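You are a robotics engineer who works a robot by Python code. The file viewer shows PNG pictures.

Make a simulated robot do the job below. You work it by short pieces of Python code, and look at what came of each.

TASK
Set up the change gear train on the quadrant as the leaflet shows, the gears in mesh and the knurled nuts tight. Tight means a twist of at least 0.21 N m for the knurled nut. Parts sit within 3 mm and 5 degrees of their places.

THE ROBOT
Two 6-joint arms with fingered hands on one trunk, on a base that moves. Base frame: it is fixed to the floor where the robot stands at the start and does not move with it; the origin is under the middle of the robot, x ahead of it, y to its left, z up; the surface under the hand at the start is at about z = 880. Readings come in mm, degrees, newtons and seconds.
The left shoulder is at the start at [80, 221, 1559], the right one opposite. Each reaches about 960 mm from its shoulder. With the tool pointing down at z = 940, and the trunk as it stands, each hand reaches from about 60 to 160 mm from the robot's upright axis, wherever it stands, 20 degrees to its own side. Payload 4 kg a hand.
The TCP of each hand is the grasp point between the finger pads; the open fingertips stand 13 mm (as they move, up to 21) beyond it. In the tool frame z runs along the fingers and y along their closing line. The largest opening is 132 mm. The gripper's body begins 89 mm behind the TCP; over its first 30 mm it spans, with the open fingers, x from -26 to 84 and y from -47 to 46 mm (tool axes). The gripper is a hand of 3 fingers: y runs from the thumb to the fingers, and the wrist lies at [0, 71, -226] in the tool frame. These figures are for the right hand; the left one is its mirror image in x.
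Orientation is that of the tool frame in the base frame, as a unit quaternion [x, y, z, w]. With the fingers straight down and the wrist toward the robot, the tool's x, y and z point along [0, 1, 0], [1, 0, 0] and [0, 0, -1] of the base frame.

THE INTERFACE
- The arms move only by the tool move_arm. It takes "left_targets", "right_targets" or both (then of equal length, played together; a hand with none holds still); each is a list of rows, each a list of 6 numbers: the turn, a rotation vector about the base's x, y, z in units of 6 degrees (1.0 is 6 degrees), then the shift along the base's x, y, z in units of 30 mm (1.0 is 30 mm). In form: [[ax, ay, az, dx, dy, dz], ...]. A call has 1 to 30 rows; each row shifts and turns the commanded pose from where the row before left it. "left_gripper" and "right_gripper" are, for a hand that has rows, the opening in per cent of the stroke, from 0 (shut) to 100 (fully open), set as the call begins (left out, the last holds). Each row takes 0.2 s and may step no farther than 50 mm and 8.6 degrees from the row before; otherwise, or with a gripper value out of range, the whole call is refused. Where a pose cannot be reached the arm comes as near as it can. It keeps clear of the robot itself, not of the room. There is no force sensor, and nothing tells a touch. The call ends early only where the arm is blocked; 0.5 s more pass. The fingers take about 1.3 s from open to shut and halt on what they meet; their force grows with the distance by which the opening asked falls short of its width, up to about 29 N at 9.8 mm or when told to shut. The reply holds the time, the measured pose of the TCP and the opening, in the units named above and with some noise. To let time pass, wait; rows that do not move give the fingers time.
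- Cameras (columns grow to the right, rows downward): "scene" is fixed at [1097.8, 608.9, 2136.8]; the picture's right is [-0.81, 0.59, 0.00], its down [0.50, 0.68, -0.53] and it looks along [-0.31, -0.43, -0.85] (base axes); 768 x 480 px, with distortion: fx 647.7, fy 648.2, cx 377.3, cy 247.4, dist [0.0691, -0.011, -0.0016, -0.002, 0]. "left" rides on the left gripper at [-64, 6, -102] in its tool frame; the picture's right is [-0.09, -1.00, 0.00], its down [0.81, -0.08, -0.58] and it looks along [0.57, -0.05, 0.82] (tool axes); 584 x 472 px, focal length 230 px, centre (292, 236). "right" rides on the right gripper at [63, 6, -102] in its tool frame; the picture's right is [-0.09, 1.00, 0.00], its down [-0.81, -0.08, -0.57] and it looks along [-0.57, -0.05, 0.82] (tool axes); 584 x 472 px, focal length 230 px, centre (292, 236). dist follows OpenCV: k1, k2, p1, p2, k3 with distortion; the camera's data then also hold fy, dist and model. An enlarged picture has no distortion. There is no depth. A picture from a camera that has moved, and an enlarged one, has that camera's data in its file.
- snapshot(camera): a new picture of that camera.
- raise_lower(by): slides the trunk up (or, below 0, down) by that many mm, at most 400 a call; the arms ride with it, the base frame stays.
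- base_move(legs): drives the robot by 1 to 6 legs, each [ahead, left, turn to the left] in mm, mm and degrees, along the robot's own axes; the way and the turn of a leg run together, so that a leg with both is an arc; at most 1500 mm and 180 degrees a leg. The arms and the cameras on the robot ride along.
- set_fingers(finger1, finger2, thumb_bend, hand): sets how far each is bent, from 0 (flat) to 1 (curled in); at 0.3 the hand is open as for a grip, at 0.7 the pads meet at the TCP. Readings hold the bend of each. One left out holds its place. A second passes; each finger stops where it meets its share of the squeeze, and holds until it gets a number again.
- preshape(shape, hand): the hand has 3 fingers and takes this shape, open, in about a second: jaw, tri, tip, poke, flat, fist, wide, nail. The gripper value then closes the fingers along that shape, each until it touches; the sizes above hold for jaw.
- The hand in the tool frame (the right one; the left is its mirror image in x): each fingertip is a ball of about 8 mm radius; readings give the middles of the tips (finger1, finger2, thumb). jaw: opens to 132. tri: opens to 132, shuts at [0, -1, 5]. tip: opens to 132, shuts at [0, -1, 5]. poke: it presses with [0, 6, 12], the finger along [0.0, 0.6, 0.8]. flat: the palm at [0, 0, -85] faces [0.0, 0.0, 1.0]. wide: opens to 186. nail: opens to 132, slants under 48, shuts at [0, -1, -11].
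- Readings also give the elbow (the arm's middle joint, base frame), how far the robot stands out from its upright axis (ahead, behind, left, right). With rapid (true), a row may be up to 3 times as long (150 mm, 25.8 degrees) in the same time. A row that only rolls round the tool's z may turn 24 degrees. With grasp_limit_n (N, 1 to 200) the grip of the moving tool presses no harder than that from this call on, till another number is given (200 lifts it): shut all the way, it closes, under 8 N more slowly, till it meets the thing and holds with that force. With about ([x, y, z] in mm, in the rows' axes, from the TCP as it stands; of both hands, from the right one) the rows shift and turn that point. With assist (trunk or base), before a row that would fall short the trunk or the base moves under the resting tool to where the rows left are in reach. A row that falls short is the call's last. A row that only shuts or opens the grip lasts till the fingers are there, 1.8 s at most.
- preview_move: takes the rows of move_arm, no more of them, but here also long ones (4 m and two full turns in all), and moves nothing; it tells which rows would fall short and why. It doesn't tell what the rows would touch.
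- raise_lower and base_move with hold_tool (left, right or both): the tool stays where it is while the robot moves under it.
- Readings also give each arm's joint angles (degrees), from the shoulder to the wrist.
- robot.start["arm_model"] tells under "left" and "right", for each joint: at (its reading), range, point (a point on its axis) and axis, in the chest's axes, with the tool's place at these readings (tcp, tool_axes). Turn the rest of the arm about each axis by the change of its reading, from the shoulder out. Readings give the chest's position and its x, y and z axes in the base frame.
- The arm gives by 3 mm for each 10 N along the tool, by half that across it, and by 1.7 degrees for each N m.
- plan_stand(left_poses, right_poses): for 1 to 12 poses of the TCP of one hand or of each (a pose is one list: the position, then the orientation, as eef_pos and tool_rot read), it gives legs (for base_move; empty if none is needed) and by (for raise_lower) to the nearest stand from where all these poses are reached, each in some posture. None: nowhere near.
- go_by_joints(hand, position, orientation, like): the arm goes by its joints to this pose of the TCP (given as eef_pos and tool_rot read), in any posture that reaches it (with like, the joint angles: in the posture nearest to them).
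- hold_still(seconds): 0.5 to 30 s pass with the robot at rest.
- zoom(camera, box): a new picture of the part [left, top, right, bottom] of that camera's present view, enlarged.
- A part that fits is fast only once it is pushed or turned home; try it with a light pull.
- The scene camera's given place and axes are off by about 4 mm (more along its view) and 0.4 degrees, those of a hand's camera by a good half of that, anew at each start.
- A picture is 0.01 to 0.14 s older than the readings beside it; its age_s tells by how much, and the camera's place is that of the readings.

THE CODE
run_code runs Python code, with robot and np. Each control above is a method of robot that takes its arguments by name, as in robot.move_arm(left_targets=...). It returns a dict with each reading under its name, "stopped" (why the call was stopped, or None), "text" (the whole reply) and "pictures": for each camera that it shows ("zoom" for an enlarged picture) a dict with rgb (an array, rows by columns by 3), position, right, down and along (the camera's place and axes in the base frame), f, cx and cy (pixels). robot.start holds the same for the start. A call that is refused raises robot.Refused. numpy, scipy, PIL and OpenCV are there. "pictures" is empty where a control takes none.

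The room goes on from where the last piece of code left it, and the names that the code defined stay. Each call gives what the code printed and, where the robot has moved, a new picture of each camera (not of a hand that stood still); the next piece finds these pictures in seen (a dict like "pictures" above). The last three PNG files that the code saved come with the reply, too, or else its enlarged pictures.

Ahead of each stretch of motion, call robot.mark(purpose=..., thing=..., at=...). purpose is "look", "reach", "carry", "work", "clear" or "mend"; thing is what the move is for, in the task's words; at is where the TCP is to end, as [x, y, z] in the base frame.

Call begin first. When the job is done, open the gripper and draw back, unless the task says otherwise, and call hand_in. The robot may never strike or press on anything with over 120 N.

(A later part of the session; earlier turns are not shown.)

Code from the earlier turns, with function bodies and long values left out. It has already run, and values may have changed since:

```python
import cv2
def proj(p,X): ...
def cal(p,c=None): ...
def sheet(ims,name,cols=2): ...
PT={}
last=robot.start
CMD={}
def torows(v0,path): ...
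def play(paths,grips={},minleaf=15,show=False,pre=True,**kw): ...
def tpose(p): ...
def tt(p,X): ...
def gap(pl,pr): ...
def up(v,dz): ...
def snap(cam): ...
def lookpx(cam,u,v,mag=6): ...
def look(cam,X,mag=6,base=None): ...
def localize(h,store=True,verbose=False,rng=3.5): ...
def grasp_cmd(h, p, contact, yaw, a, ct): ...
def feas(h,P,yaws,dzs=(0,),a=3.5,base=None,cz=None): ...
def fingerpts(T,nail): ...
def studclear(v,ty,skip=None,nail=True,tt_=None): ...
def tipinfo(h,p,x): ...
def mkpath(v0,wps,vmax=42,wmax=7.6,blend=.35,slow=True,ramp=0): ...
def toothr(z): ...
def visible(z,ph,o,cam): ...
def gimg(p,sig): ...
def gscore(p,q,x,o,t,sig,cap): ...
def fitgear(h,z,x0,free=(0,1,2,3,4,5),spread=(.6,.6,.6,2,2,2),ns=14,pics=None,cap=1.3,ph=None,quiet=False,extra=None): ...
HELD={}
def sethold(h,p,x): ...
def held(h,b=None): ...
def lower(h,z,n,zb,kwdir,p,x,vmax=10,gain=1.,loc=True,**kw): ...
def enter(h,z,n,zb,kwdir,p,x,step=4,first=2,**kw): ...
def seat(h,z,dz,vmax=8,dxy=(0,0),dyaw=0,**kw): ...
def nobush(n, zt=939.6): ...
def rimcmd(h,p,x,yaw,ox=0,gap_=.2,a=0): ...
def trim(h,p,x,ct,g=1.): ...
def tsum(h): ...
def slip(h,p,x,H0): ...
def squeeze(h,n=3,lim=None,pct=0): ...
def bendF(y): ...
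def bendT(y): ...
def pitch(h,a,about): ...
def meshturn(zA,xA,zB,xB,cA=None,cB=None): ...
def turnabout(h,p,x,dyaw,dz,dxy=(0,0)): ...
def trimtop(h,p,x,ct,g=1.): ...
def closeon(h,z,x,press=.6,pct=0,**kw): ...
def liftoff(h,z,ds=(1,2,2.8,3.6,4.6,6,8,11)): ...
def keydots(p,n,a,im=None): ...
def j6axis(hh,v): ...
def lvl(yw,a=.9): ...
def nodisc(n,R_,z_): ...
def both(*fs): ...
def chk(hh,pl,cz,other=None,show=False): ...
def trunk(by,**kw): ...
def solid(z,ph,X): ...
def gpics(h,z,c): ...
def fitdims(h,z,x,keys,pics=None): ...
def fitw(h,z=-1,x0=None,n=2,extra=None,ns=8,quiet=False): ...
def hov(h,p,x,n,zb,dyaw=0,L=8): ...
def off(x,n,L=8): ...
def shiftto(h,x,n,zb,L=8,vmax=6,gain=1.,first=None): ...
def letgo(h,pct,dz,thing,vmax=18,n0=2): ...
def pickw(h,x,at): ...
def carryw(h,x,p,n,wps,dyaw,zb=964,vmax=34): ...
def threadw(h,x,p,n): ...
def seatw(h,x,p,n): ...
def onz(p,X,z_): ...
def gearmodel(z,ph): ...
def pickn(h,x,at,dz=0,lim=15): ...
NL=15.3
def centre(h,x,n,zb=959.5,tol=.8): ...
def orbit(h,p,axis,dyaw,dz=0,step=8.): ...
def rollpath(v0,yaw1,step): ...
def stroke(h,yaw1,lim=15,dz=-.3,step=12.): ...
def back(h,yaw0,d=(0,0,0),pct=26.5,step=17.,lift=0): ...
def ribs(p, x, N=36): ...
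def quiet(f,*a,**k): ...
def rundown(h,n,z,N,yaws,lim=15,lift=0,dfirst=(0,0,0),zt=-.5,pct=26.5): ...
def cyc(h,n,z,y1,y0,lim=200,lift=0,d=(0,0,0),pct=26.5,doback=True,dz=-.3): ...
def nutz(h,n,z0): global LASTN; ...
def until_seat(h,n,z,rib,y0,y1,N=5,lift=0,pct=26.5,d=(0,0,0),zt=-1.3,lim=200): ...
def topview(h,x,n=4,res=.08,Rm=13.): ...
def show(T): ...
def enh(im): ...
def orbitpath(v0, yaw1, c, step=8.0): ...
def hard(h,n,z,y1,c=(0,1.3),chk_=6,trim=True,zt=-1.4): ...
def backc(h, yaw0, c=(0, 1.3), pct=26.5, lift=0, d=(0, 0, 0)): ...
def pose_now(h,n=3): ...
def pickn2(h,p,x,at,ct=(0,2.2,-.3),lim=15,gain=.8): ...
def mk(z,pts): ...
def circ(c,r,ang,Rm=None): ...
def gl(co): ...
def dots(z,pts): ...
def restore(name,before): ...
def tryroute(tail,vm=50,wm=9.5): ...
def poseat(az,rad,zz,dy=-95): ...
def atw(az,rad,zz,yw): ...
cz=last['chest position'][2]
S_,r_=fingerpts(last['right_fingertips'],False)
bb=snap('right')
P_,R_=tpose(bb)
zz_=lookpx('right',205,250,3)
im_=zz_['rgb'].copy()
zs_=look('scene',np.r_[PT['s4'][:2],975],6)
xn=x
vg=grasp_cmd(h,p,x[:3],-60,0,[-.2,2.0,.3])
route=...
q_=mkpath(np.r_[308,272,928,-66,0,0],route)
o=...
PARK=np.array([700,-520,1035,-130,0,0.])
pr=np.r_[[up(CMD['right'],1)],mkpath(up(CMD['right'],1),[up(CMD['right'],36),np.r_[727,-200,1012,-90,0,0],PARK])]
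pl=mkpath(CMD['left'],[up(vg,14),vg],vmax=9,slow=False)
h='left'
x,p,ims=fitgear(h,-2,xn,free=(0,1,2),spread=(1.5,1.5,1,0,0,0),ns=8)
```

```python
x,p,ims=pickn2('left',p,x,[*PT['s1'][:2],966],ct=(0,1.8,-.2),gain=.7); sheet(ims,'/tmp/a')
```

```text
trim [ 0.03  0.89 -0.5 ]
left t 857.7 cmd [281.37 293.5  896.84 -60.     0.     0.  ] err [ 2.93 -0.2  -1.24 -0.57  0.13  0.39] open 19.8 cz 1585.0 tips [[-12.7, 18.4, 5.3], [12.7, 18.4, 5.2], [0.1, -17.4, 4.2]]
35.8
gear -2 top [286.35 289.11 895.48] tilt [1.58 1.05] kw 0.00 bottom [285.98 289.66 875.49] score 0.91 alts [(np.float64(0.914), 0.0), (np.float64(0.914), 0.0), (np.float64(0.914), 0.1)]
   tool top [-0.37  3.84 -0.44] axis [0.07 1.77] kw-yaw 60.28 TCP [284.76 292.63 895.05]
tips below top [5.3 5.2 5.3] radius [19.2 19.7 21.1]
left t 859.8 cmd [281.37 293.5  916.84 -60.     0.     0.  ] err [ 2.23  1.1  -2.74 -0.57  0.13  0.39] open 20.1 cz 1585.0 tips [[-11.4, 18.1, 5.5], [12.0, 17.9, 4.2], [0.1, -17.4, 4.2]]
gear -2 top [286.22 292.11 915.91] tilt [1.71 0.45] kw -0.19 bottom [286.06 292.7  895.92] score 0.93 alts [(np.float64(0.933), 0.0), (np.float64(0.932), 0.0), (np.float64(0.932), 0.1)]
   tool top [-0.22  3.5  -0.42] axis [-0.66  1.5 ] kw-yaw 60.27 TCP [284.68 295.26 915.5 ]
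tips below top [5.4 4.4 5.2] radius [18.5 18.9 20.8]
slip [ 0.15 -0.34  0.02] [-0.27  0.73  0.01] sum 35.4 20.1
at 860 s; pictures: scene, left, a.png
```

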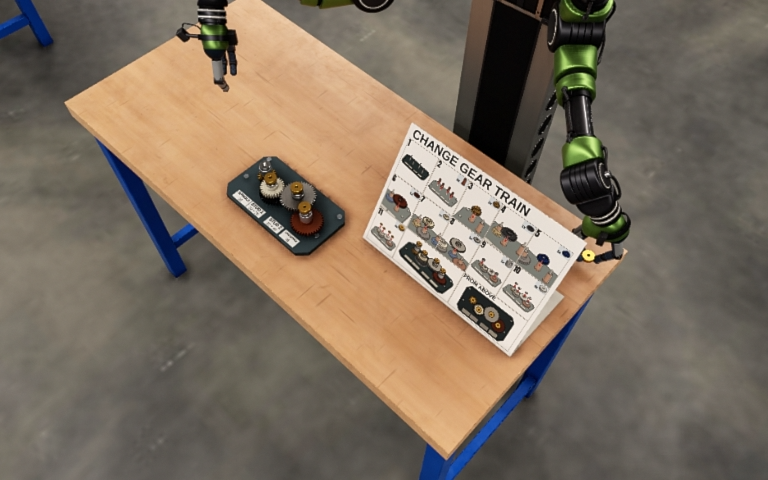

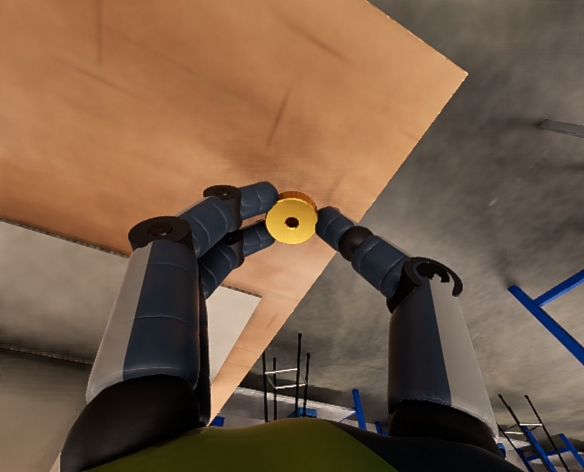

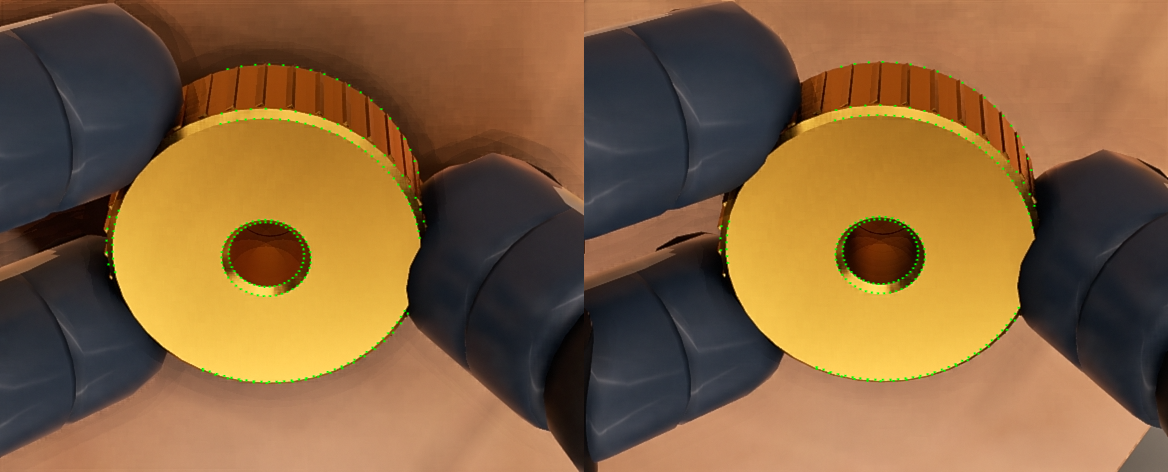

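```python
h='left'; sethold(h,p,x); H0=HELD[h]
vh=hov(h,p,x,'s1',965.5,-167+60,L=NL); print(vh)
route=[(308,272,926,-66),(326,249,928,-72),(332,217,930,-77),(335,170,938,-86),(312,20,960,-118),(318,-100,975,-156),(410,-200,990,-166),(590,-245,1018,-165),up(vh,44)]
pl=mkpath(CMD[h],route,ramp=1)
o=chk(h,pl,cz,other=CMD['right']); print(len(pl),[(a[0],a[1],a[2]) for a in o])
assert min(a[0] for a in o)>8 and min(a[1] for a in o)>24 and min(a[2] for a in o)>45 and len(pl)<=30
chk(h,[vh,up(vh,-17)],cz-44,other=up(CMD['right'],-44),show=True)
robot.mark(purpose='carry',thing='knurled nut',at=[*map(float,PT['s1'][:2]),966.])
r=play({h:pl})
x,p,ims=fitw(h,-2,n=1); slip(h,p,x,H0); b=off(x,'s1',NL)
if b[2]-44>962 and not r['stopped']:
    trunk(-44); localize(h); x,p,ims=fitw(h,-2); off(x,'s1',NL); sethold(h,p,x)
sheet(ims,'/tmp/a')
```

```text
[ 730.28 -320.61  981.63 -167.      0.07    1.77]
25 [(40, 39, 307), (38, 28, 323), (36, 35, 346), (33, 45, 374), (30, 56, 346), (28, 69, 311), (27, 77, 278), (23, 83, 250), (20, 86, 227), (20, 86, 208), (20, 87, 192), (22, 87, 176), (24, 85, 156), (26, 69, 125), (28, 62, 95), (30, 73, 71), (32, 62, 57), (33, 48, 55), (35, 55, 63), (37, 74, 78), (39, 98, 94), (42, 89, 102), (46, 92, 108), (43, 110, 102), (30, 135, 94)]
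[ 730. -321.  982. -167.] (30, 99, 94, [-54.0, 47.0, 32.0, -35.0, -58.0, -116.0])
[ 730. -321.  965. -167.] (20, 109, 87, [-54.0, 50.0, 22.0, -38.0, -53.0, -111.0])
left t 865.5 cmd [ 730.28 -320.61 1025.63 -167.      0.07    1.77] err [ 4.02  0.21 -2.93 -0.25  0.32 -0.18] open 20.1 cz 1585.9 tips [[-11.4, 18.1, 5.5], [12.0, 17.9, 4.2], [0.1, -17.4, 4.2]]
gear -2 top [ 732.87 -321.41 1023.85] tilt [0.37 0.83] kw -106.96 bottom [ 732.58 -321.28 1003.86] score 0.93 alts [(np.float64(0.932), 0.0), (np.float64(0.932), 0.0), (np.float64(0.926), 0.6)]
   tool top [ 0.21  3.31 -0.59] axis [0.01 0.78] kw-yaw 60.28 TCP [ 736.04 -320.47 1023.17]
slip [ 0.43 -0.19 -0.18] [-0.72 -0.67 -0.01] sum 35.4 20.1
bottom offset [ 2.5  -1.92] z 1008.6 tilt [0.37 0.83]
trunk -44.600000000000136 [158.9, -185.1, 1541.3] None {'left': array([ 4.2,  0.5, -2.2, -0.3,  0.2, -0.3]), 'right': array([-3.8, -1.4,  1.6,  1.7, -0.2,  0.1])}
localize left n 5 dv [ 0.22  0.66  0.22 -0.05  0.    0.01] px {'l0a': 0.3, 'l1a': 0.4, 'l1b': 0.2, 'l2a': 0.1, 'l2b': 0.3}
gear -2 top [ 732.43 -320.56  979.41] tilt [0.26 0.4 ] kw -106.96 bottom [ 732.29 -320.47  959.41] score 0.93 alts [(np.float64(0.933), 0.0), (np.float64(0.933), 0.0), (np.float64(0.933), 0.0)]
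   tool top [ 0.21  3.33 -0.59] axis [-0.13  1.1 ] kw-yaw 60.28 TCP [ 735.61 -319.62  978.74]
bottom offset [ 2.18 -1.1 ] z 964.1 tilt [0.26 0.4 ]
at 867 s; pictures: scene, right, left, a.png
```

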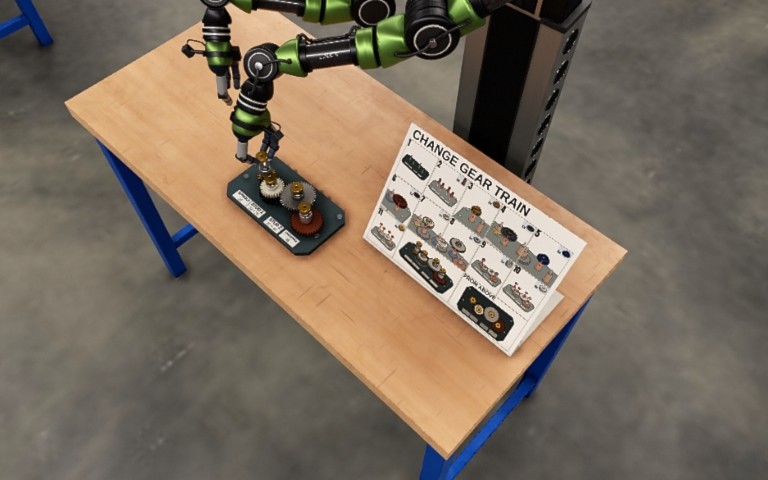

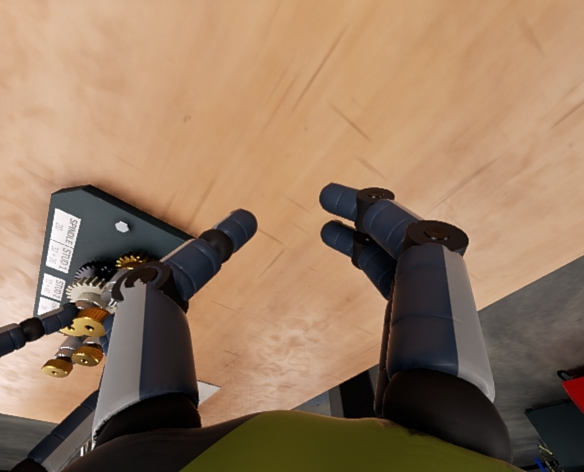

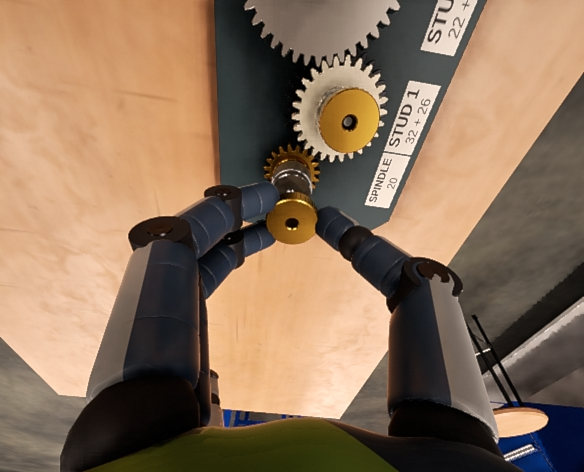

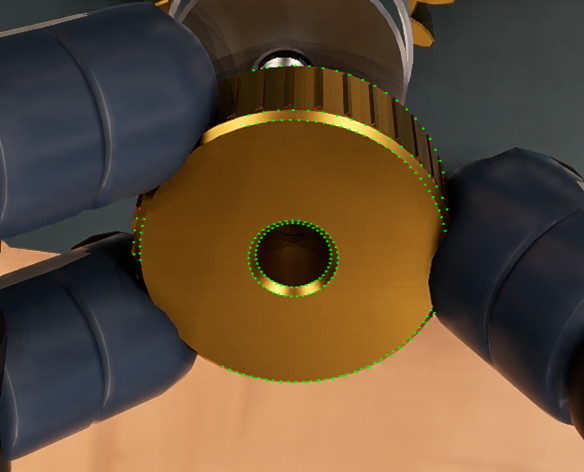

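```python
cz=last['chest position'][2]
q_=np.array([CMD[h]+[-2,1,-8,0,0,0],CMD[h]+[-2,1,-15.5,0,0,0]]); print(robot.preview_move(left_targets=torows(CMD[h],q_))['text'][:160])
x,p,ims=centre(h,x,'s1',zb=959.5,tol=.65); sheet(ims,'/tmp/a')
```

```text
every row is in reach
left fingertips at the last pose, as now bent (base frame): [[712.0, -310.0, 960.0], [718.0, -334.0, 960.0], [749.0, -314.0, 960.0]]
left t 868.0 cmd [ 728.54 -319.73  977.02 -167.      0.07    1.77] err [ 3.86  1.33 -3.12 -0.34  0.23 -0.11] open 20.1 cz 1541.2 tips [[-11.4, 18.1, 5.5], [12.0, 17.9, 4.2], [0.1, -17.4, 4.2]]
localize left n 5 dv [-0.04 -0.01  0.2  -0.02 -0.01 -0.01] px {'l0a': 0.3, 'l1a': 0.6, 'l1b': 0.4, 'l2a': 0.3, 'l2b': 0.5}
gear -2 top [ 730.5  -318.84  975.09] tilt [0.47 0.6 ] kw -106.91 bottom [ 730.29 -318.68  955.09] score 0.92 alts [(np.float64(0.919), 0.0), (np.float64(0.919), 0.0), (np.float64(0.915), 0.6)]
   tool top [ 0.19  3.33 -0.6 ] axis [-0.04  1.01] kw-yaw 60.28 TCP [ 733.68 -317.91  974.41]
bottom offset [0.21 0.68] z 959.8 tilt [0.47 0.52]
left t 868.3 cmd [ 728.37 -320.27  976.62 -167.      0.07    1.77] err [ 3.93  1.97 -2.72 -0.34  0.23 -0.11] open 20.1 cz 1541.2 tips [[-11.4, 18.1, 5.5], [12.0, 17.9, 4.2], [0.1, -17.4, 4.2]]
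localize left n 5 dv [-0.05 -0.06  0.18 -0.02 -0.01 -0.02] px {'l0a': 0.3, 'l1a': 0.7, 'l1b': 0.3, 'l2a': 0.2, 'l2b': 0.5}
gear -2 top [ 730.36 -318.69  975.06] tilt [0.45 0.56] kw -106.90 bottom [ 730.16 -318.53  955.06] score 0.92 alts [(np.float64(0.917), 0.0), (np.float64(0.917), 0.0), (np.float64(0.917), 0.0)]
   tool top [ 0.2   3.33 -0.58] axis [-0.06  1.05] kw-yaw 60.28 TCP [ 733.54 -317.76  974.39]
bottom offset [0.07 0.82] z 959.8 tilt [0.44 0.55]
left t 868.8 cmd [ 728.31 -320.92  976.22 -167.      0.07    1.77] err [ 3.79  2.02 -2.72 -0.41  0.11 -0.44] open 20.1 cz 1541.2 tips [[-11.4, 18.1, 5.5], [12.0, 17.9, 4.2], [0.1, -17.4, 4.2]]
localize left n 5 dv [-0.06 -0.07  0.19 -0.02 -0.01 -0.01] px {'l0a': 0.3, 'l1a': 0.7, 'l1b': 0.4, 'l2a': 0.3, 'l2b': 0.5}
gear -2 top [ 730.19 -319.32  974.65] tilt [0.41 0.59] kw -106.91 bottom [ 729.98 -319.18  954.65] score 0.92 alts [(np.float64(0.918), 0.1), (np.float64(0.918), 0.0), (np.float64(0.915), 0.5)]
   tool top [ 0.21  3.32 -0.57] axis [-0.09  1.  ] kw-yaw 60.28 TCP [ 733.36 -318.38  974.  ]
bottom offset [-0.11  0.17] z 959.3 tilt [0.39 0.58]
at 869 s; pictures: scene, left, a.png
```

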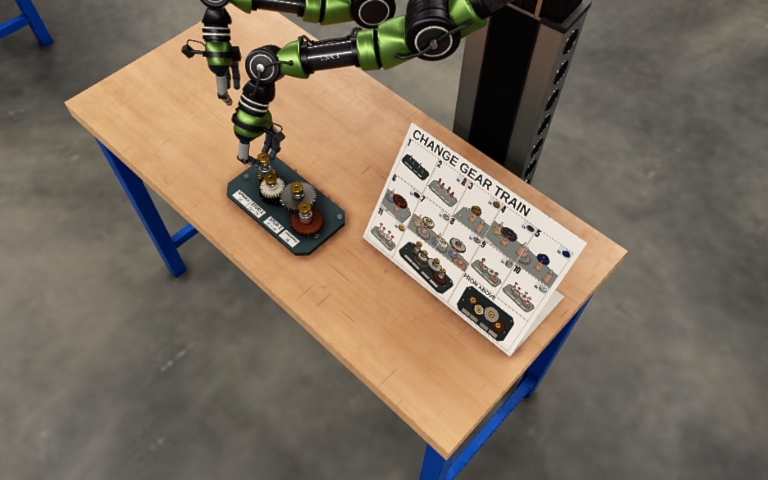

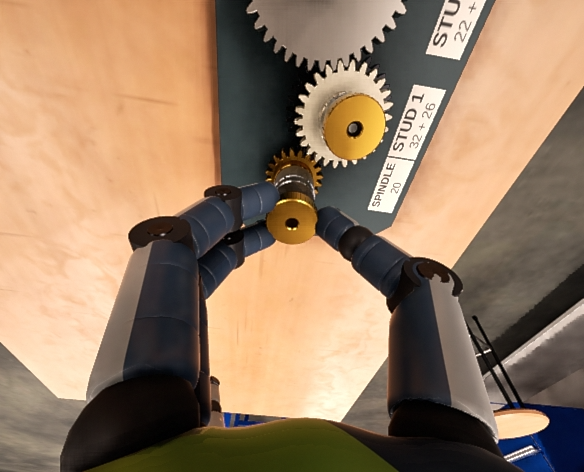

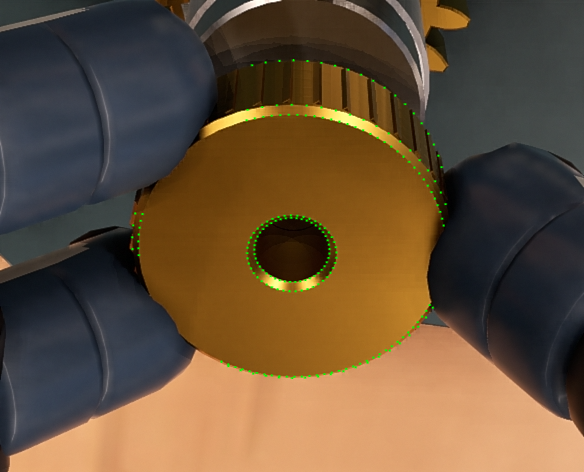

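```python
v0=CMD[h].copy()
r=play({h:np.array([up(v0,-d_) for d_ in (1.5,3.5,6)])},pre=False); localize(h); x,p,ims=fitw(h,-2); b=off(x,'s1',NL); sethold(h,p,x)
if b[2]<955.8 and np.linalg.norm(b[:2]-PT['s1'][:2])<1.2:
    v0=CMD[h].copy(); dz_=x[2]-964.3
    r=play({h:np.array([up(v0,-dz_*f) for f in (.5,1)])},pre=False); localize(h); x,p,ims=fitw(h,-2); b=off(x,'s1',NL); sethold(h,p,x); tipinfo(h,p,x)
sheet(ims,'/tmp/a')
```

```text
left t 869.8 cmd [ 728.31 -320.92  970.22 -167.      0.07    1.77] err [ 4.79  2.02 -1.72 -0.34  0.23 -0.11] open 20.1 cz 1541.2 tips [[-11.4, 18.1, 5.5], [12.0, 17.9, 4.2], [0.1, -17.4, 4.2]]
localize left n 5 dv [ 0.99 -0.64 -0.17  0.01  0.04 -0.01] px {'l0a': 0.2, 'l1a': 0.4, 'l1b': 0.5, 'l2a': 0.3, 'l2b': 0.4}
gear -2 top [ 730.86 -319.98  968.48] tilt [0.33 0.73] kw -106.97 bottom [ 730.61 -319.86  948.48] score 0.92 alts [(np.float64(0.922), 0.0), (np.float64(0.919), 0.4), (np.float64(0.919), 0.4)]
   tool top [ 0.23  3.32 -0.54] axis [-0.03  0.89] kw-yaw 60.28 TCP [ 734.03 -319.02  967.85]
bottom offset [ 0.52 -0.5 ] z 953.2 tilt [0.33 0.72]
left t 870.7 cmd [ 728.31 -320.92  966.04 -167.      0.07    1.77] err [ 4.09  2.82 -0.94 -0.25  0.32 -0.18] open 20.1 cz 1541.3 tips [[-11.4, 18.1, 5.5], [12.0, 17.9, 4.2], [0.1, -17.4, 4.2]]
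localize left n 5 dv [ 1.08  0.27 -0.99 -0.01  0.04  0.01] px {'l0a': 0.5, 'l1a': 0.4, 'l1b': 0.6, 'l2a': 0.2, 'l2b': 0.3}
gear -2 top [ 730.32 -319.7   965.86] tilt [ 0.41 -0.07] kw -106.90 bottom [ 730.35 -319.55  945.86] score 0.92 alts [(np.float64(0.917), 0.0), (np.float64(0.917), 0.0), (np.float64(0.917), 0.0)]
   tool top [-0.02  3.4  -0.91] axis [-0.21  1.56] kw-yaw 60.28 TCP [ 733.62 -318.96  964.87]
bottom offset [ 0.2  -0.22] z 950.5 tilt [ 0.37 -0.09]
tips below top [5.9 4.7 5.6] radius [18.7 18.9 20.6]
at 871 s; pictures: scene, left, a.png
```

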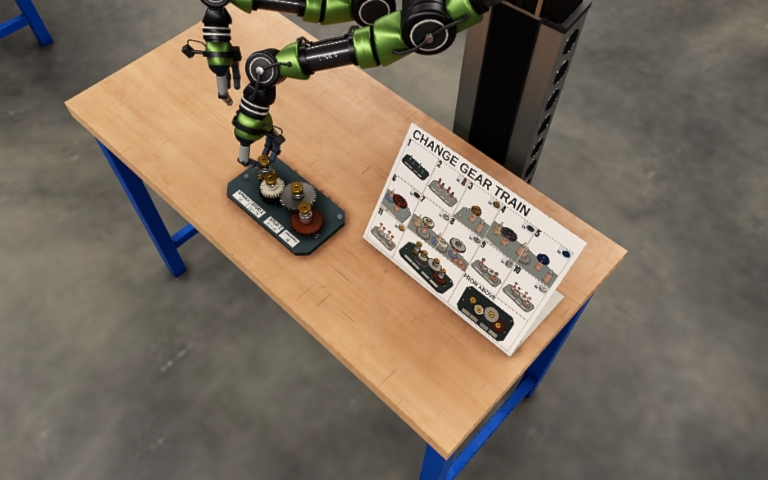

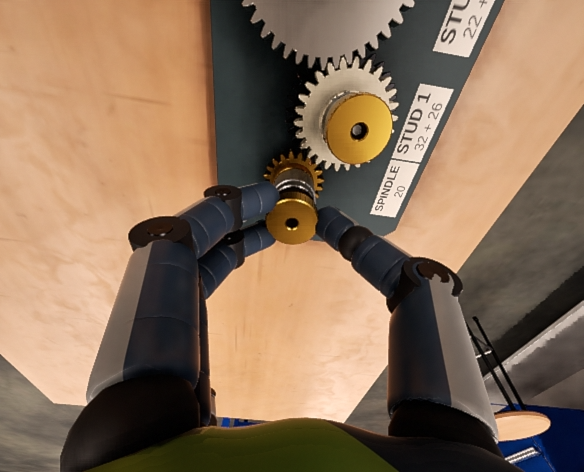

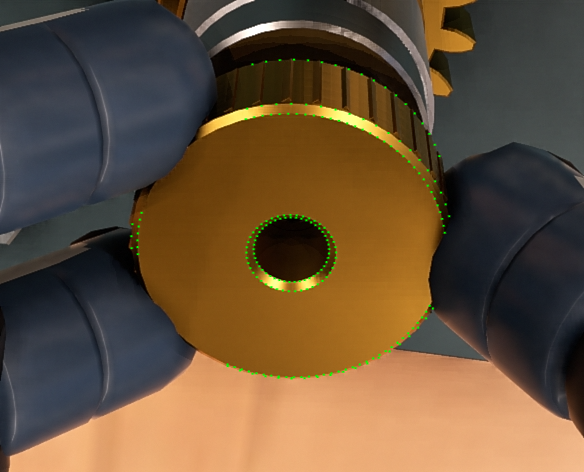

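```python
pl=orbit(h,p,PT['s1'],-35,dz=-.6); o=chk(h,pl,cz,other=CMD['right']); print([(a[0],a[1],a[2]) for a in o]); print([studclear(v,18,skip='s1',nail=False)['s2'] for v in pl])
assert min(a[0] for a in o)>6
robot.mark(purpose='work',thing='knurled nut',at=[float(a) for a in pl[-1][:3]])
r=play({h:pl}); x,p,ims=nutz(h,'s1',965.9); sheet(ims,'/tmp/a')
t1=PT['s1'][:2]+[3.0,-1.0]
for rest in [(380,-130,1000,-160),(340,-110,990,-156),(320,-80,980,-150),(420,-170,1000,-165)]:
    vl=np.r_[rest,0,0]; print(rest,chk('left',[vl],cz)[0],[chk('left',[vl],cz,other=np.r_[t1,961,y,0,0])[0][2] for y in (-60,-90,-120,-162)])
feas('right',[*t1,960],list(range(-52,-75,-3))+list(range(-156,-172,-2)),dzs=(0,12,22),a=0)
```

```text
[(27, 96, 92), (32, 84, 100), (31, 75, 99), (19, 68, 98), (12, 65, 97)]
[26.8, 29.9, 27.2, 24.5, 23.0]
left t 872.4 cmd [ 727.93 -322.99  965.44 -202.      1.08    1.41] err [ 3.27  2.89  0.06 -0.17  0.1  -0.07] open 20.1 cz 1541.6 tips [[-11.4, 18.1, 5.5], [12.4, 16.2, 5.3], [0.1, -17.4, 4.2]]
NUT s1 top 966.29 on-axis 966.66 off [-0.25 -0.15] tool [-0.    3.32 -0.59] TCP-CMD [5.02 2.2  0.16] dyaw -0.26 ribs 5.1 q4.2
(380, -130, 1000, -160) (22, 41, None, [-72.0, -20.0, 125.0, -39.0, -93.0, -110.0]) [106, 101, 98, 97]
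(340, -110, 990, -156) (19, 73, None, [-78.0, -25.0, 127.0, -40.0, -96.0, -100.0]) [134, 125, 117, 114]
(320, -80, 980, -150) (17, 86, None, [-79.0, -30.0, 128.0, -41.0, -98.0, -93.0]) [163, 153, 144, 138]
(420, -170, 1000, -165) (25, 52, None, [-69.0, -12.0, 118.0, -37.0, -90.0, -117.0]) [67, 66, 67, 66]
z+0  -52:m-3/l231 -55:m-1/l231 -58:m0/l231 -61:m1/l231 -64:m2/l231 -67:m4/l231 -70:m5/l232 -73:m7/l232 -156:m14/l234 -158:m12/l232 -160:m9/l230 -162:m7/l229 -164:m4/l227 -166:m1/l225 -168:m0/l223 -170:m-3/l221
z+12  -52:m-4/l234 -55:m-3/l233 -58:m-1/l233 -61:m0/l233 -64:m1/l233 -67:m2/l234 -70:m4/l234 -73:m6/l235 -156:m14/l234 -158:m11/l233 -160:m9/l232 -162:m6/l230 -164:m4/l228 -166:m1/l226 -168:m-1/l224 -170:m-3/l222
z+22  -52:m-6/l235 -55:m-4/l235 -58:m-3/l235 -61:m-1/l235 -64:m0/l235 -67:m1/l236 -70:m3/l236 -73:m4/l237 -156:m13/l234 -158:m11/l233 -160:m8/l232 -162:m6/l231 -164:m3/l229 -166:m1/l227 -168:m-1/l225 -170:m-3/l224
at 872 s; pictures: scene, left, a.png
```

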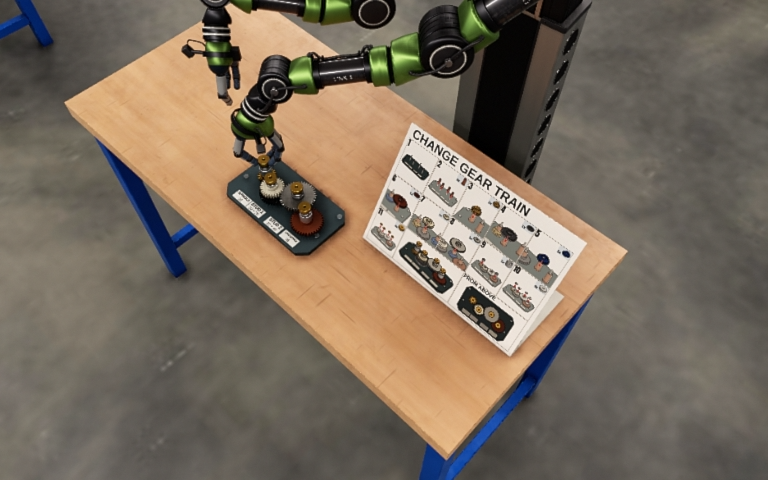

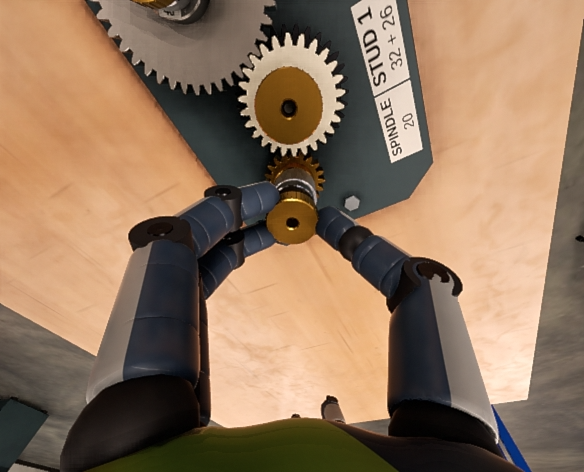

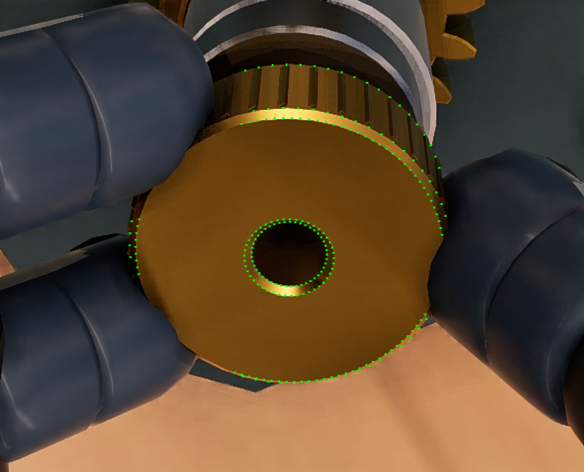

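```python
robot.mark(purpose='clear',thing='knurled nut',at=[float(a) for a in CMD[h][:3]+[0,0,44]])
r=play({h:np.array([CMD[h]])},{h:27},pre=False); print(last['left_fingertips'])
assert last['left_opening']>31
trunk(44); cz=last['chest position'][2]
pl=mkpath(CMD['left'],[(690,-300,1018,-190),(590,-245,1018,-172),(420,-195,1005,-166),(335,-110,1000,-156)])
pr=np.r_[[CMD['right']]*5,mkpath(CMD['right'],[(722,-400,1015,-92),np.r_[t1+[0,-6],1001,-66],np.r_[t1,980,-58]])]
o=chk('left',pl,cz); g_=gap(pl,pr); print([(a[0],a[1]) for a in o],g_,[a[0] for a in chk('right',pr,cz)])
assert min(g_)>45
robot.mark(purpose='reach',thing='knurled nut',at=[*map(float,t1),980.])
r=play({'left':pl,'right':pr})
h='right'; x,p,ims=nutz(h,'s1',966.); _,_,i2=nutz(h,'s2',962.)
sheet(ims+i2,'/tmp/a')
```

```text
left t 873.5 cmd [ 727.93 -322.99  965.44 -202.      1.08    1.41] err [ 3.67  1.59 -0.64 -0.33  0.03  0.03] open 35.7 cz 1541.6 tips [[-12.2, 26.1, 4.5], [11.8, 25.4, 4.7], [0.0, -26.4, 4.1]]
[[-12.2, 26.1, 4.5], [11.8, 25.4, 4.7], [0.0, -26.4, 4.1]]
trunk 42.90000000000009 [159.8, -185.2, 1584.5] None {'left': array([ 3.5,  1.8, -1.8, -0.3,  0. ,  0. ]), 'right': array([-4.6, -1.9,  0.5,  1.7, -0.2,  0.1])}
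[(16, 90), (25, 81), (32, 80), (38, 88), (42, 93), (39, 65), (36, 46), (33, 44), (31, 62), (28, 62), (26, 56), (23, 71), (22, 79)] [106, 123, 118, 108, 96, 76, 60, 53, 58, 74, 99, 128, 140, 140, 142, 142] [21, 21, 21, 21, 21, 20, 18, 16, 14, 12, 10, 8, 6, 4, 3, 3]
left t 879.4 cmd [ 335. -110. 1000. -156.    0.    0.] err [ 2.    2.5  -0.5  -0.49  0.1  -0.06] open 35.7 cz 1585.1 tips [[-12.2, 26.1, 4.5], [11.8, 25.4, 4.7], [0.0, -26.4, 4.1]]
right t 879.4 cmd [ 733.14 -320.39  980.    -58.      0.      0.  ] err [-5.74 -2.91  2.5   1.24  0.11  0.03] open 34.8 cz 1585.1 tips [[11.8, 24.8, 5.3], [-12.2, 24.6, 6.2], [0.4, -25.8, 4.8]]
NUT s1 top 966.01 on-axis 966.09 off [-0.03 -0.03] tool [ 3.39 -0.22 16.69] TCP-CMD [-5.71 -1.04  2.71] dyaw 1.26 ribs 5.0 q4.1
NUT s2 top 961.89 on-axis 962.12 off [-0.06  0.08] tool [ 42.52 -34.97  20.61] TCP-CMD [-5.74 -1.    2.61] dyaw 1.24 ribs 9.7 q3.8
at 879 s; pictures: scene, right, left, a.png
```

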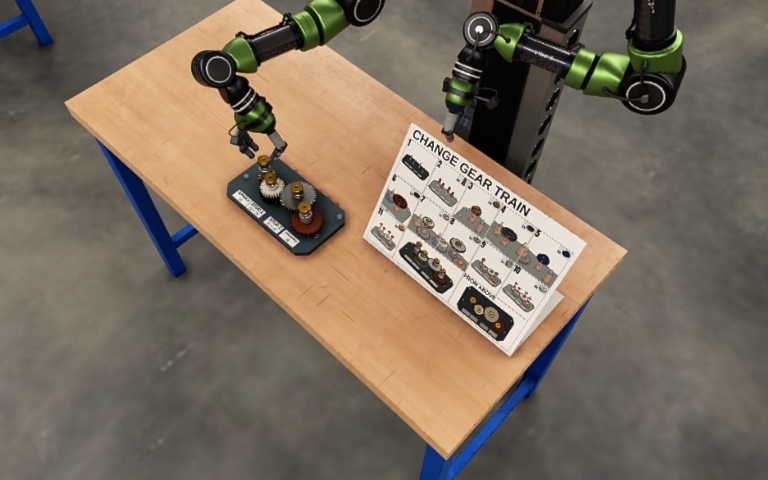

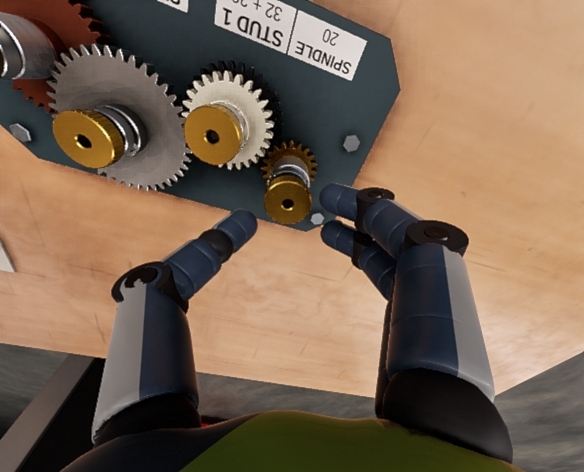

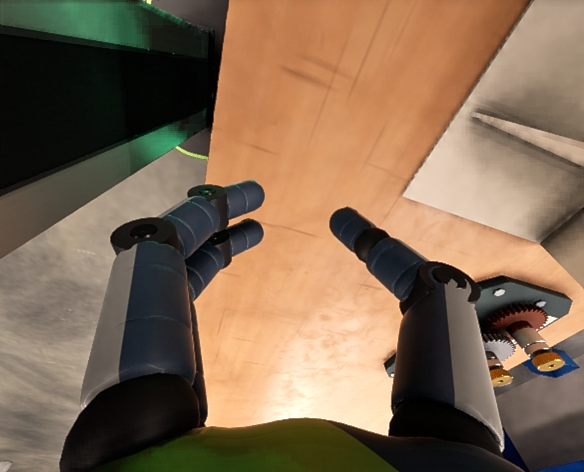

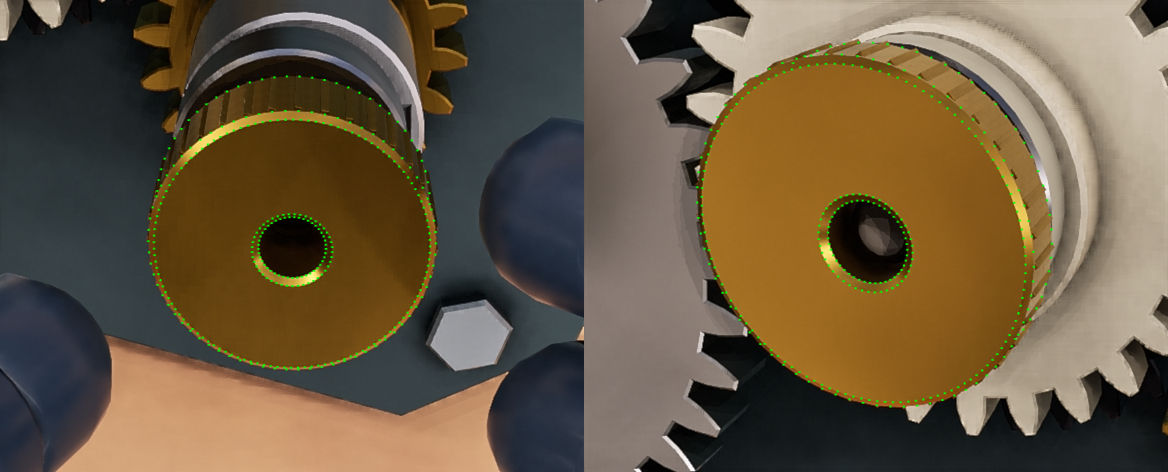

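```python
v1=CMD[h]+[2.5,1.6,-15.7,0,1*0,0]; v1[3]=-57
q_=np.r_[[v1],rollpath(v1,-163,20),[up(np.r_[v1[:3],-163,0,0],7)],rollpath(up(np.r_[v1[:3],-163,0,0],7),-57,20)]
t_=robot.preview_move(right_targets=torows(CMD[h],q_))['text']; print(t_[:200]); assert 'fall short' not in t_
robot.mark(purpose='reach',thing='knurled nut',at=[float(a) for a in v1[:3]])
w_=v1.copy(); w_[2]=CMD[h][2]-4
quiet(play,{h:np.r_[[w_],mkpath(w_,[v1],vmax=7,slow=False)]},pre=False)
x,p,ims=nutz(h,'s1',966.); tipinfo(h,p,x)
robot.mark(purpose='work',thing='knurled nut',at=[*map(float,PT['s1'][:2]),962.])
x,p,ims,df=rundown(h,'s1',x[2],3,(-57,-163),lift=7,zt=.5); _,_,i2=nutz(h,'s2',962.); sheet(ims,'/tmp/a')
```

```text
every row is in reach
right fingertips at the last pose, as now bent (base frame): [[754.0, -334.0, 968.0], [734.0, -348.0, 967.0], [716.0, -299.0, 969.0]]
NUT s1 top 965.88 on-axis 965.96 off [-0.03 -0.05] tool [0.46 0.31 0.03] TCP-CMD [-6.09 -0.66  1.61] dyaw 1.22 ribs 5.0 q3.9
tips below top [5.4 6.2 4.8] radius [27.  27.4 26.1]
NUT s1 top 965.63 on-axis 965.93 off [0.09 0.21] tool [-0.24  0.55 -0.03] TCP-CMD [-4.82 -0.45  1.6 ] dyaw 1.20 ribs 2.0 q5.7
NUT s1 top 965.60 on-axis 965.79 off [-0.12 -0.03] tool [-0.5  -0.92  0.65] TCP-CMD [-4.69 -1.11  2.25] dyaw 1.31 ribs 2.1 q4.4
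   stroke 0 t 887.4 drop 0.21 next trim [-0.46  0.16 -0.01]
NUT s1 top 965.17 on-axis 965.60 off [-0.06  0.27] tool [-0.95 -0.29  0.53] TCP-CMD [-5.54 -1.32  1.99] dyaw 0.99 ribs 7.5 q6.0
NUT s1 top 965.46 on-axis 965.52 off [-0.06  0.03] tool [-0.22  0.15  0.1 ] TCP-CMD [-5.   -0.48  1.87] dyaw 1.41 ribs 7.3 q5.6
   stroke 1 t 894.9 drop 0.22 next trim [0 0 0]
NUT s1 top 964.94 on-axis 965.29 off [0.04 0.24] tool [-0.22  0.27 -0.03] TCP-CMD [-4.68 -0.65  1.53] dyaw 1.31 ribs 0.9 q5.9
NUT s1 top 965.09 on-axis 965.08 off [ 0.01 -0.01] tool [-0.6  -0.36  1.96] TCP-CMD [-4.33 -0.72  3.67] dyaw 1.46 ribs 0.5 q5.8
   stroke 2 t 902.2 drop 0.42 next trim [-0.31  0.02 -0.88]
NUT s2 top 961.95 on-axis 961.97 off [0.04 0.11] tool [ 39.31 -34.3    5.04] TCP-CMD [-4.33 -0.72  3.67] dyaw 1.46 ribs 9.9 q4.1
at 902 s; pictures: scene, right, a.png
```

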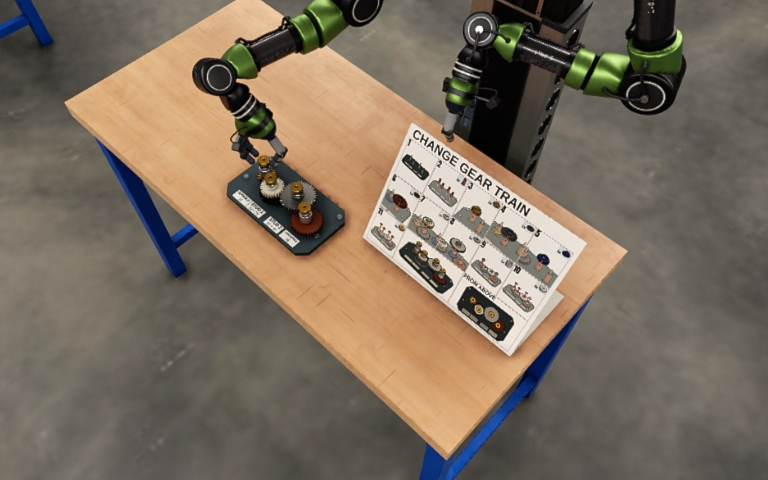

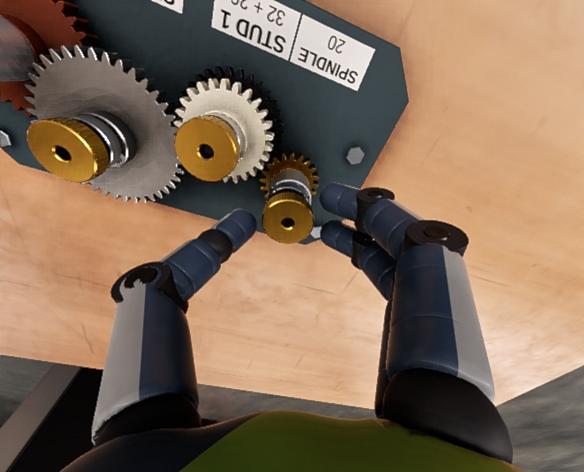

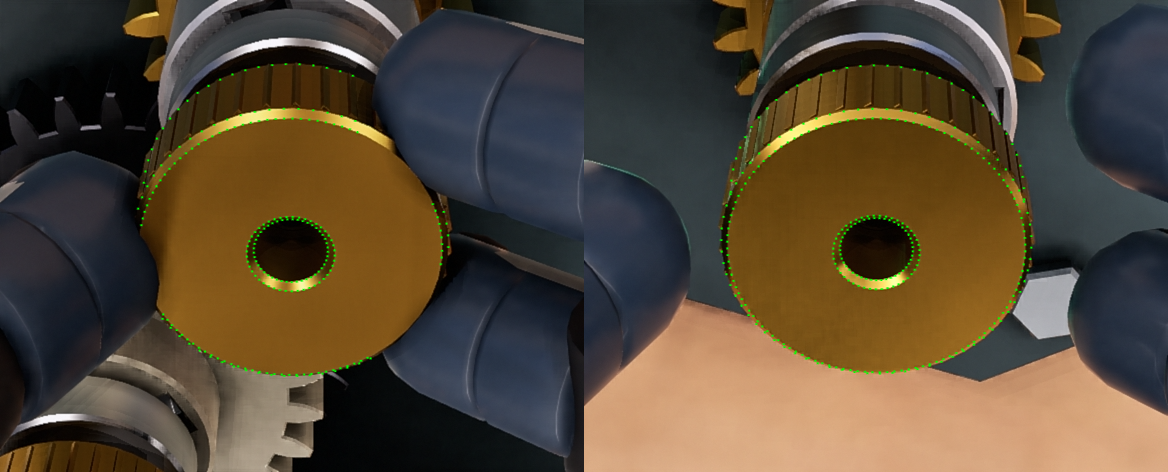

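```python
def rundown2(h,n,z,N,yaws,dz0=-.3,dfirst=(0,0,0),zt=.4,ztop=972.5):
    for i in range(N):
        quiet(stroke,h,yaws[1],lim=15,dz=dz0)
        x,p,i_=nutz(h,n,z-.3); e1=x[:2]-tpose(p)[0][:2]
        quiet(back,h,yaws[0],d=dfirst,lift=float(np.clip(ztop-tpose(p)[0][2],6,11))); dfirst=(0,0,0)
        x,p,i2=nutz(h,n,z-.3); e0=x[:2]-tpose(p)[0][:2]
        dz0=float(np.clip(-.3+.6*(zt-tt(p,x[:3])[2]),-1.5,.3)); dxy=(e0+e1)/2*.6
        if np.linalg.norm(dxy)>.45: dfirst=np.r_[np.clip(dxy,-1,1),0]
        print('   stroke',i,'t',last['time_s'],'drop %.2f'%(z-x[2])); z=x[2]
    return x,p,i_+i2,dfirst,dz0
x,p,ims,df,dz0=rundown2(h,'s1',x[2],9,(-57,-163),dz0=-1.3); _,_,i2=nutz(h,'s2',962.); sheet(ims,'/tmp/a')
```

```text
NUT s1 top 964.63 on-axis 964.87 off [0.07 0.17] tool [-1.17 -0.74  0.38] TCP-CMD [-5.31 -1.93  2.92] dyaw 1.40 ribs 6.0 q5.1
NUT s1 top 964.77 on-axis 964.88 off [ 0.01 -0.17] tool [ 0.17  0.14 -1.01] TCP-CMD [-5.25 -0.91  1.68] dyaw 1.40 ribs 6.0 q5.2
   stroke 0 t 909.4 drop 0.25
NUT s1 top 964.44 on-axis 964.81 off [0.03 0.25] tool [-0.32  0.18 -0.96] TCP-CMD [-4.74 -0.75  1.1 ] dyaw 1.04 ribs 2.5 q6.6
NUT s1 top 964.77 on-axis 964.58 off [ 0.15 -0.03] tool [-0.44  0.24  0.72] TCP-CMD [-4.66 -0.35  3.1 ] dyaw 1.41 ribs 3.0 q4.8
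   stroke 1 t 917.0 drop 0.20
NUT s1 top 964.04 on-axis 964.21 off [0.1  0.13] tool [-0.77 -0.12  0.03] TCP-CMD [-4.82 -1.4   2.25] dyaw 1.23 ribs 7.8 q6.8
NUT s1 top 964.22 on-axis 964.31 off [-0.03 -0.05] tool [-0.6  -0.21 -0.41] TCP-CMD [-4.47 -0.65  1.99] dyaw 1.33 ribs 7.6 q3.7
   stroke 2 t 924.3 drop 0.36
NUT s1 top 964.98 on-axis 968.88 off [-0.32  2.47] tool [-0.48  0.47 -0.08] TCP-CMD [-4.77  1.4   2.85] dyaw 1.31 ribs 3.6 q5.6
NUT s1 top 963.78 on-axis 964.11 off [-0.19 -0.07] tool [-0.24 -0.7  -0.25] TCP-CMD [-4.64 -1.27  1.5 ] dyaw 1.24 ribs 3.9 q4.7
   stroke 3 t 931.8 drop 0.28
NUT s1 top 963.59 on-axis 963.88 off [0.14 0.22] tool [-0.26 -0.31 -0.21] TCP-CMD [-5.11 -0.89  1.12] dyaw 1.13 ribs 9.3 q6.3
NUT s1 top 963.54 on-axis 963.69 off [-0.07 -0.06] tool [-0.06 -0.05  0.28] TCP-CMD [-5.04 -0.83  1.56] dyaw 1.28 ribs 9.8 q5.8
   stroke 4 t 939.5 drop 0.36
NUT s1 top 963.15 on-axis 963.47 off [0.02 0.21] tool [-0.48 -0.    0.49] TCP-CMD [-4.88 -1.    1.54] dyaw 1.14 ribs 3.9 q6.1
NUT s1 top 963.16 on-axis 963.31 off [-0.01 -0.18] tool [-0.34  0.49  0.81] TCP-CMD [-5.05 -0.35  1.88] dyaw 1.54 ribs 3.5 q6.1
   stroke 5 t 947.0 drop 0.38
NUT s1 top 962.78 on-axis 963.16 off [0.17 0.29] tool [-1.03  0.8   0.32] TCP-CMD [-3.78 -1.2   1.49] dyaw 1.37 ribs 8.8 q5.7
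NUT s1 top 962.94 on-axis 963.06 off [-0.11  0.06] tool [ 0.27 -0.5   0.58] TCP-CMD [-5.1  -1.27  1.91] dyaw 1.50 ribs 8.6 q6.0
   stroke 6 t 954.1 drop 0.24
NUT s1 top 962.76 on-axis 963.05 off [0.01 0.19] tool [-0.05 -0.93  0.42] TCP-CMD [-5.9  -0.91  1.93] dyaw 1.16 ribs 4.8 q6.6
NUT s1 top 962.79 on-axis 962.82 off [-0.   -0.04] tool [-0.25  0.2   1.39] TCP-CMD [-4.6  -0.88  2.93] dyaw 1.23 ribs 5.1 q4.7
   stroke 7 t 961.3 drop 0.21
NUT s1 top 962.37 on-axis 962.65 off [-0.08  0.16] tool [-1.01  0.61  0.32] TCP-CMD [-3.88 -1.75  2.33] dyaw 1.56 ribs 2.5 q6.9
NUT s1 top 962.50 on-axis 962.56 off [-0.06  0.02] tool [-0.25 -0.29  0.14] TCP-CMD [-4.39 -1.23  2.27] dyaw 1.40 ribs 1.8 q3.7
   stroke 8 t 968.9 drop 0.27
NUT s2 top 961.92 on-axis 962.13 off [-0.08  0.06] tool [ 39.55 -34.23   0.63] TCP-CMD [-4.39 -1.23  2.27] dyaw 1.40 ribs 9.9 q4.0
at 969 s; pictures: scene, right, a.png
```

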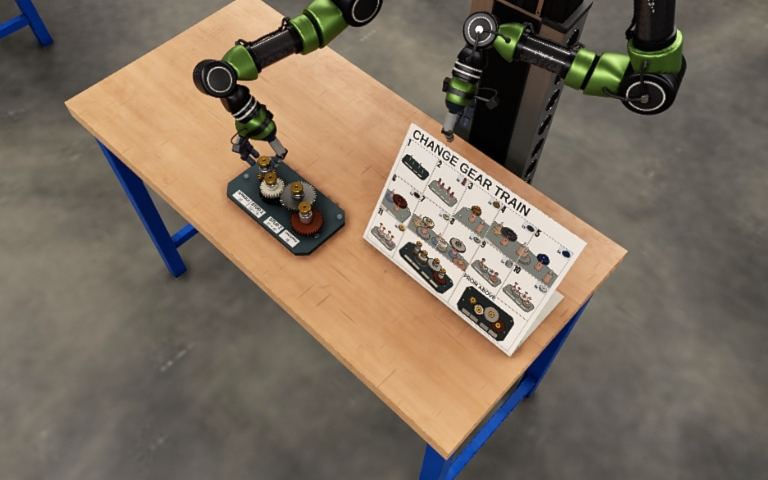

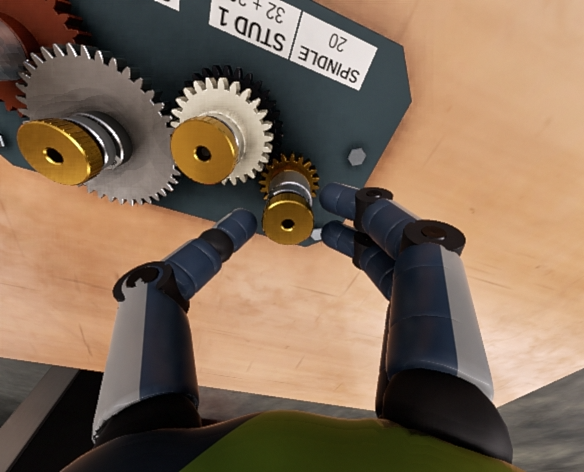

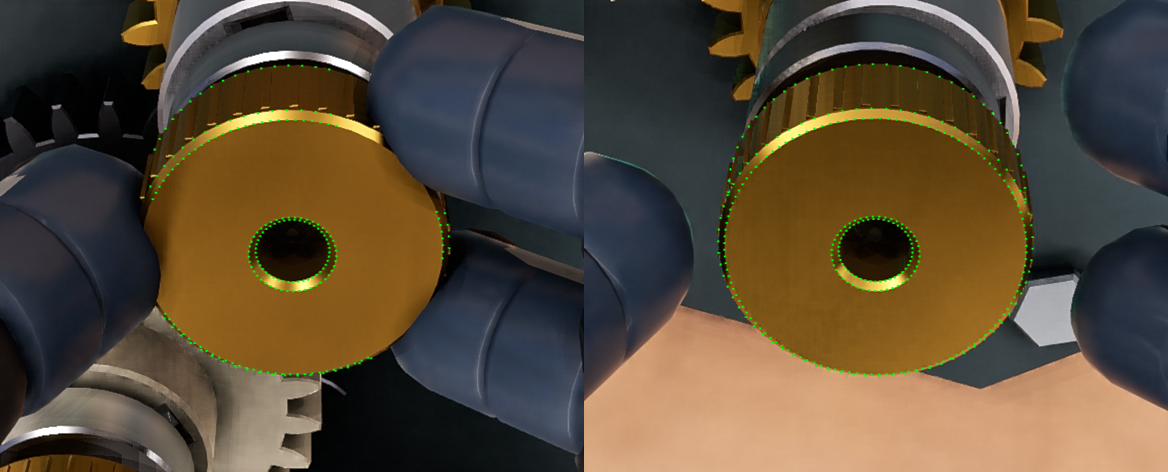

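```python
x,p,ims,df,dz0=rundown2(h,'s1',x[2],1,(-57,-163),dz0=dz0,dfirst=df)
x,p,ims,fol=hard(h,'s1',x[2],-163,zt=0.)
if fol>3:
    quiet(backc,h,-57,lift=10)
    x,p,ims,fol=hard(h,'s1',962.1,-163,zt=-.2)
tipinfo(h,p,x); sheet(ims,'/tmp/a')
```

```text
NUT s1 top 962.24 on-axis 962.49 off [-0.06  0.15] tool [-0.63  0.21 -0.11] TCP-CMD [-4.37 -1.53  1.89] dyaw 1.53 ribs 9.0 q6.0
NUT s1 top 962.05 on-axis 962.25 off [-0.09 -0.08] tool [ 0.85  1.97 -0.16] TCP-CMD [-6.23 -0.35  1.64] dyaw 1.36 ribs 9.3 q5.2
   stroke 0 t 975.9 drop 0.36
NUT s1 top 962.04 on-axis 962.25 off [-0.1  -0.08] tool [ 0.84  1.96 -0.16] TCP-CMD [-6.22 -0.35  1.64] dyaw 1.36 ribs 9.3 q4.7
trim [0.94 0.01 0.24]
end: open 19.6 [[12.3, 16.2, 5.0], [-12.0, 17.1, 4.6], [-0.1, -18.1, 2.3]]
NUT s1 top 961.95 on-axis 962.28 off [0.07 0.25] tool [-1.57  1.56  0.27] TCP-CMD [-5.02 -1.38  1.73] dyaw 1.37 ribs 7.3 q5.5
NUT s1 top 961.96 on-axis 961.90 off [ 0.08 -0.03] tool [-1.73  1.52  0.36] TCP-CMD [-5.13 -1.89  1.85] dyaw 1.67 ribs 3.5 q4.4
nut followed 3.9 of 6
NUT s1 top 961.93 on-axis 962.11 off [-0.07 -0.11] tool [-2.18 -0.31  0.58] TCP-CMD [-3.35 -0.55  2.03] dyaw 1.30 ribs 5.0 q4.2
trim [-2.    0.17 -0.49]
end: open 18.8 [[12.9, 4.2, 2.1], [-11.3, 20.4, 5.8], [-0.1, -17.1, 2.6]]
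NUT s1 top 961.75 on-axis 961.89 off [0.   0.11] tool [-8.11  1.78 -1.28] TCP-CMD [-0.17 -7.54  0.51] dyaw 1.59 ribs 0.9 q1.7
NUT s1 top 962.18 on-axis 962.28 off [0.08 0.09] tool [-8.37  1.65 -1.26] TCP-CMD [-0.93 -8.22  0.94] dyaw 1.35 ribs 2.8 q1.6
nut followed -1.9 of 6
tips below top [1.4 7.  2.7] radius [20.9 19.  19.1]
at 992 s; pictures: scene, right, a.png
```

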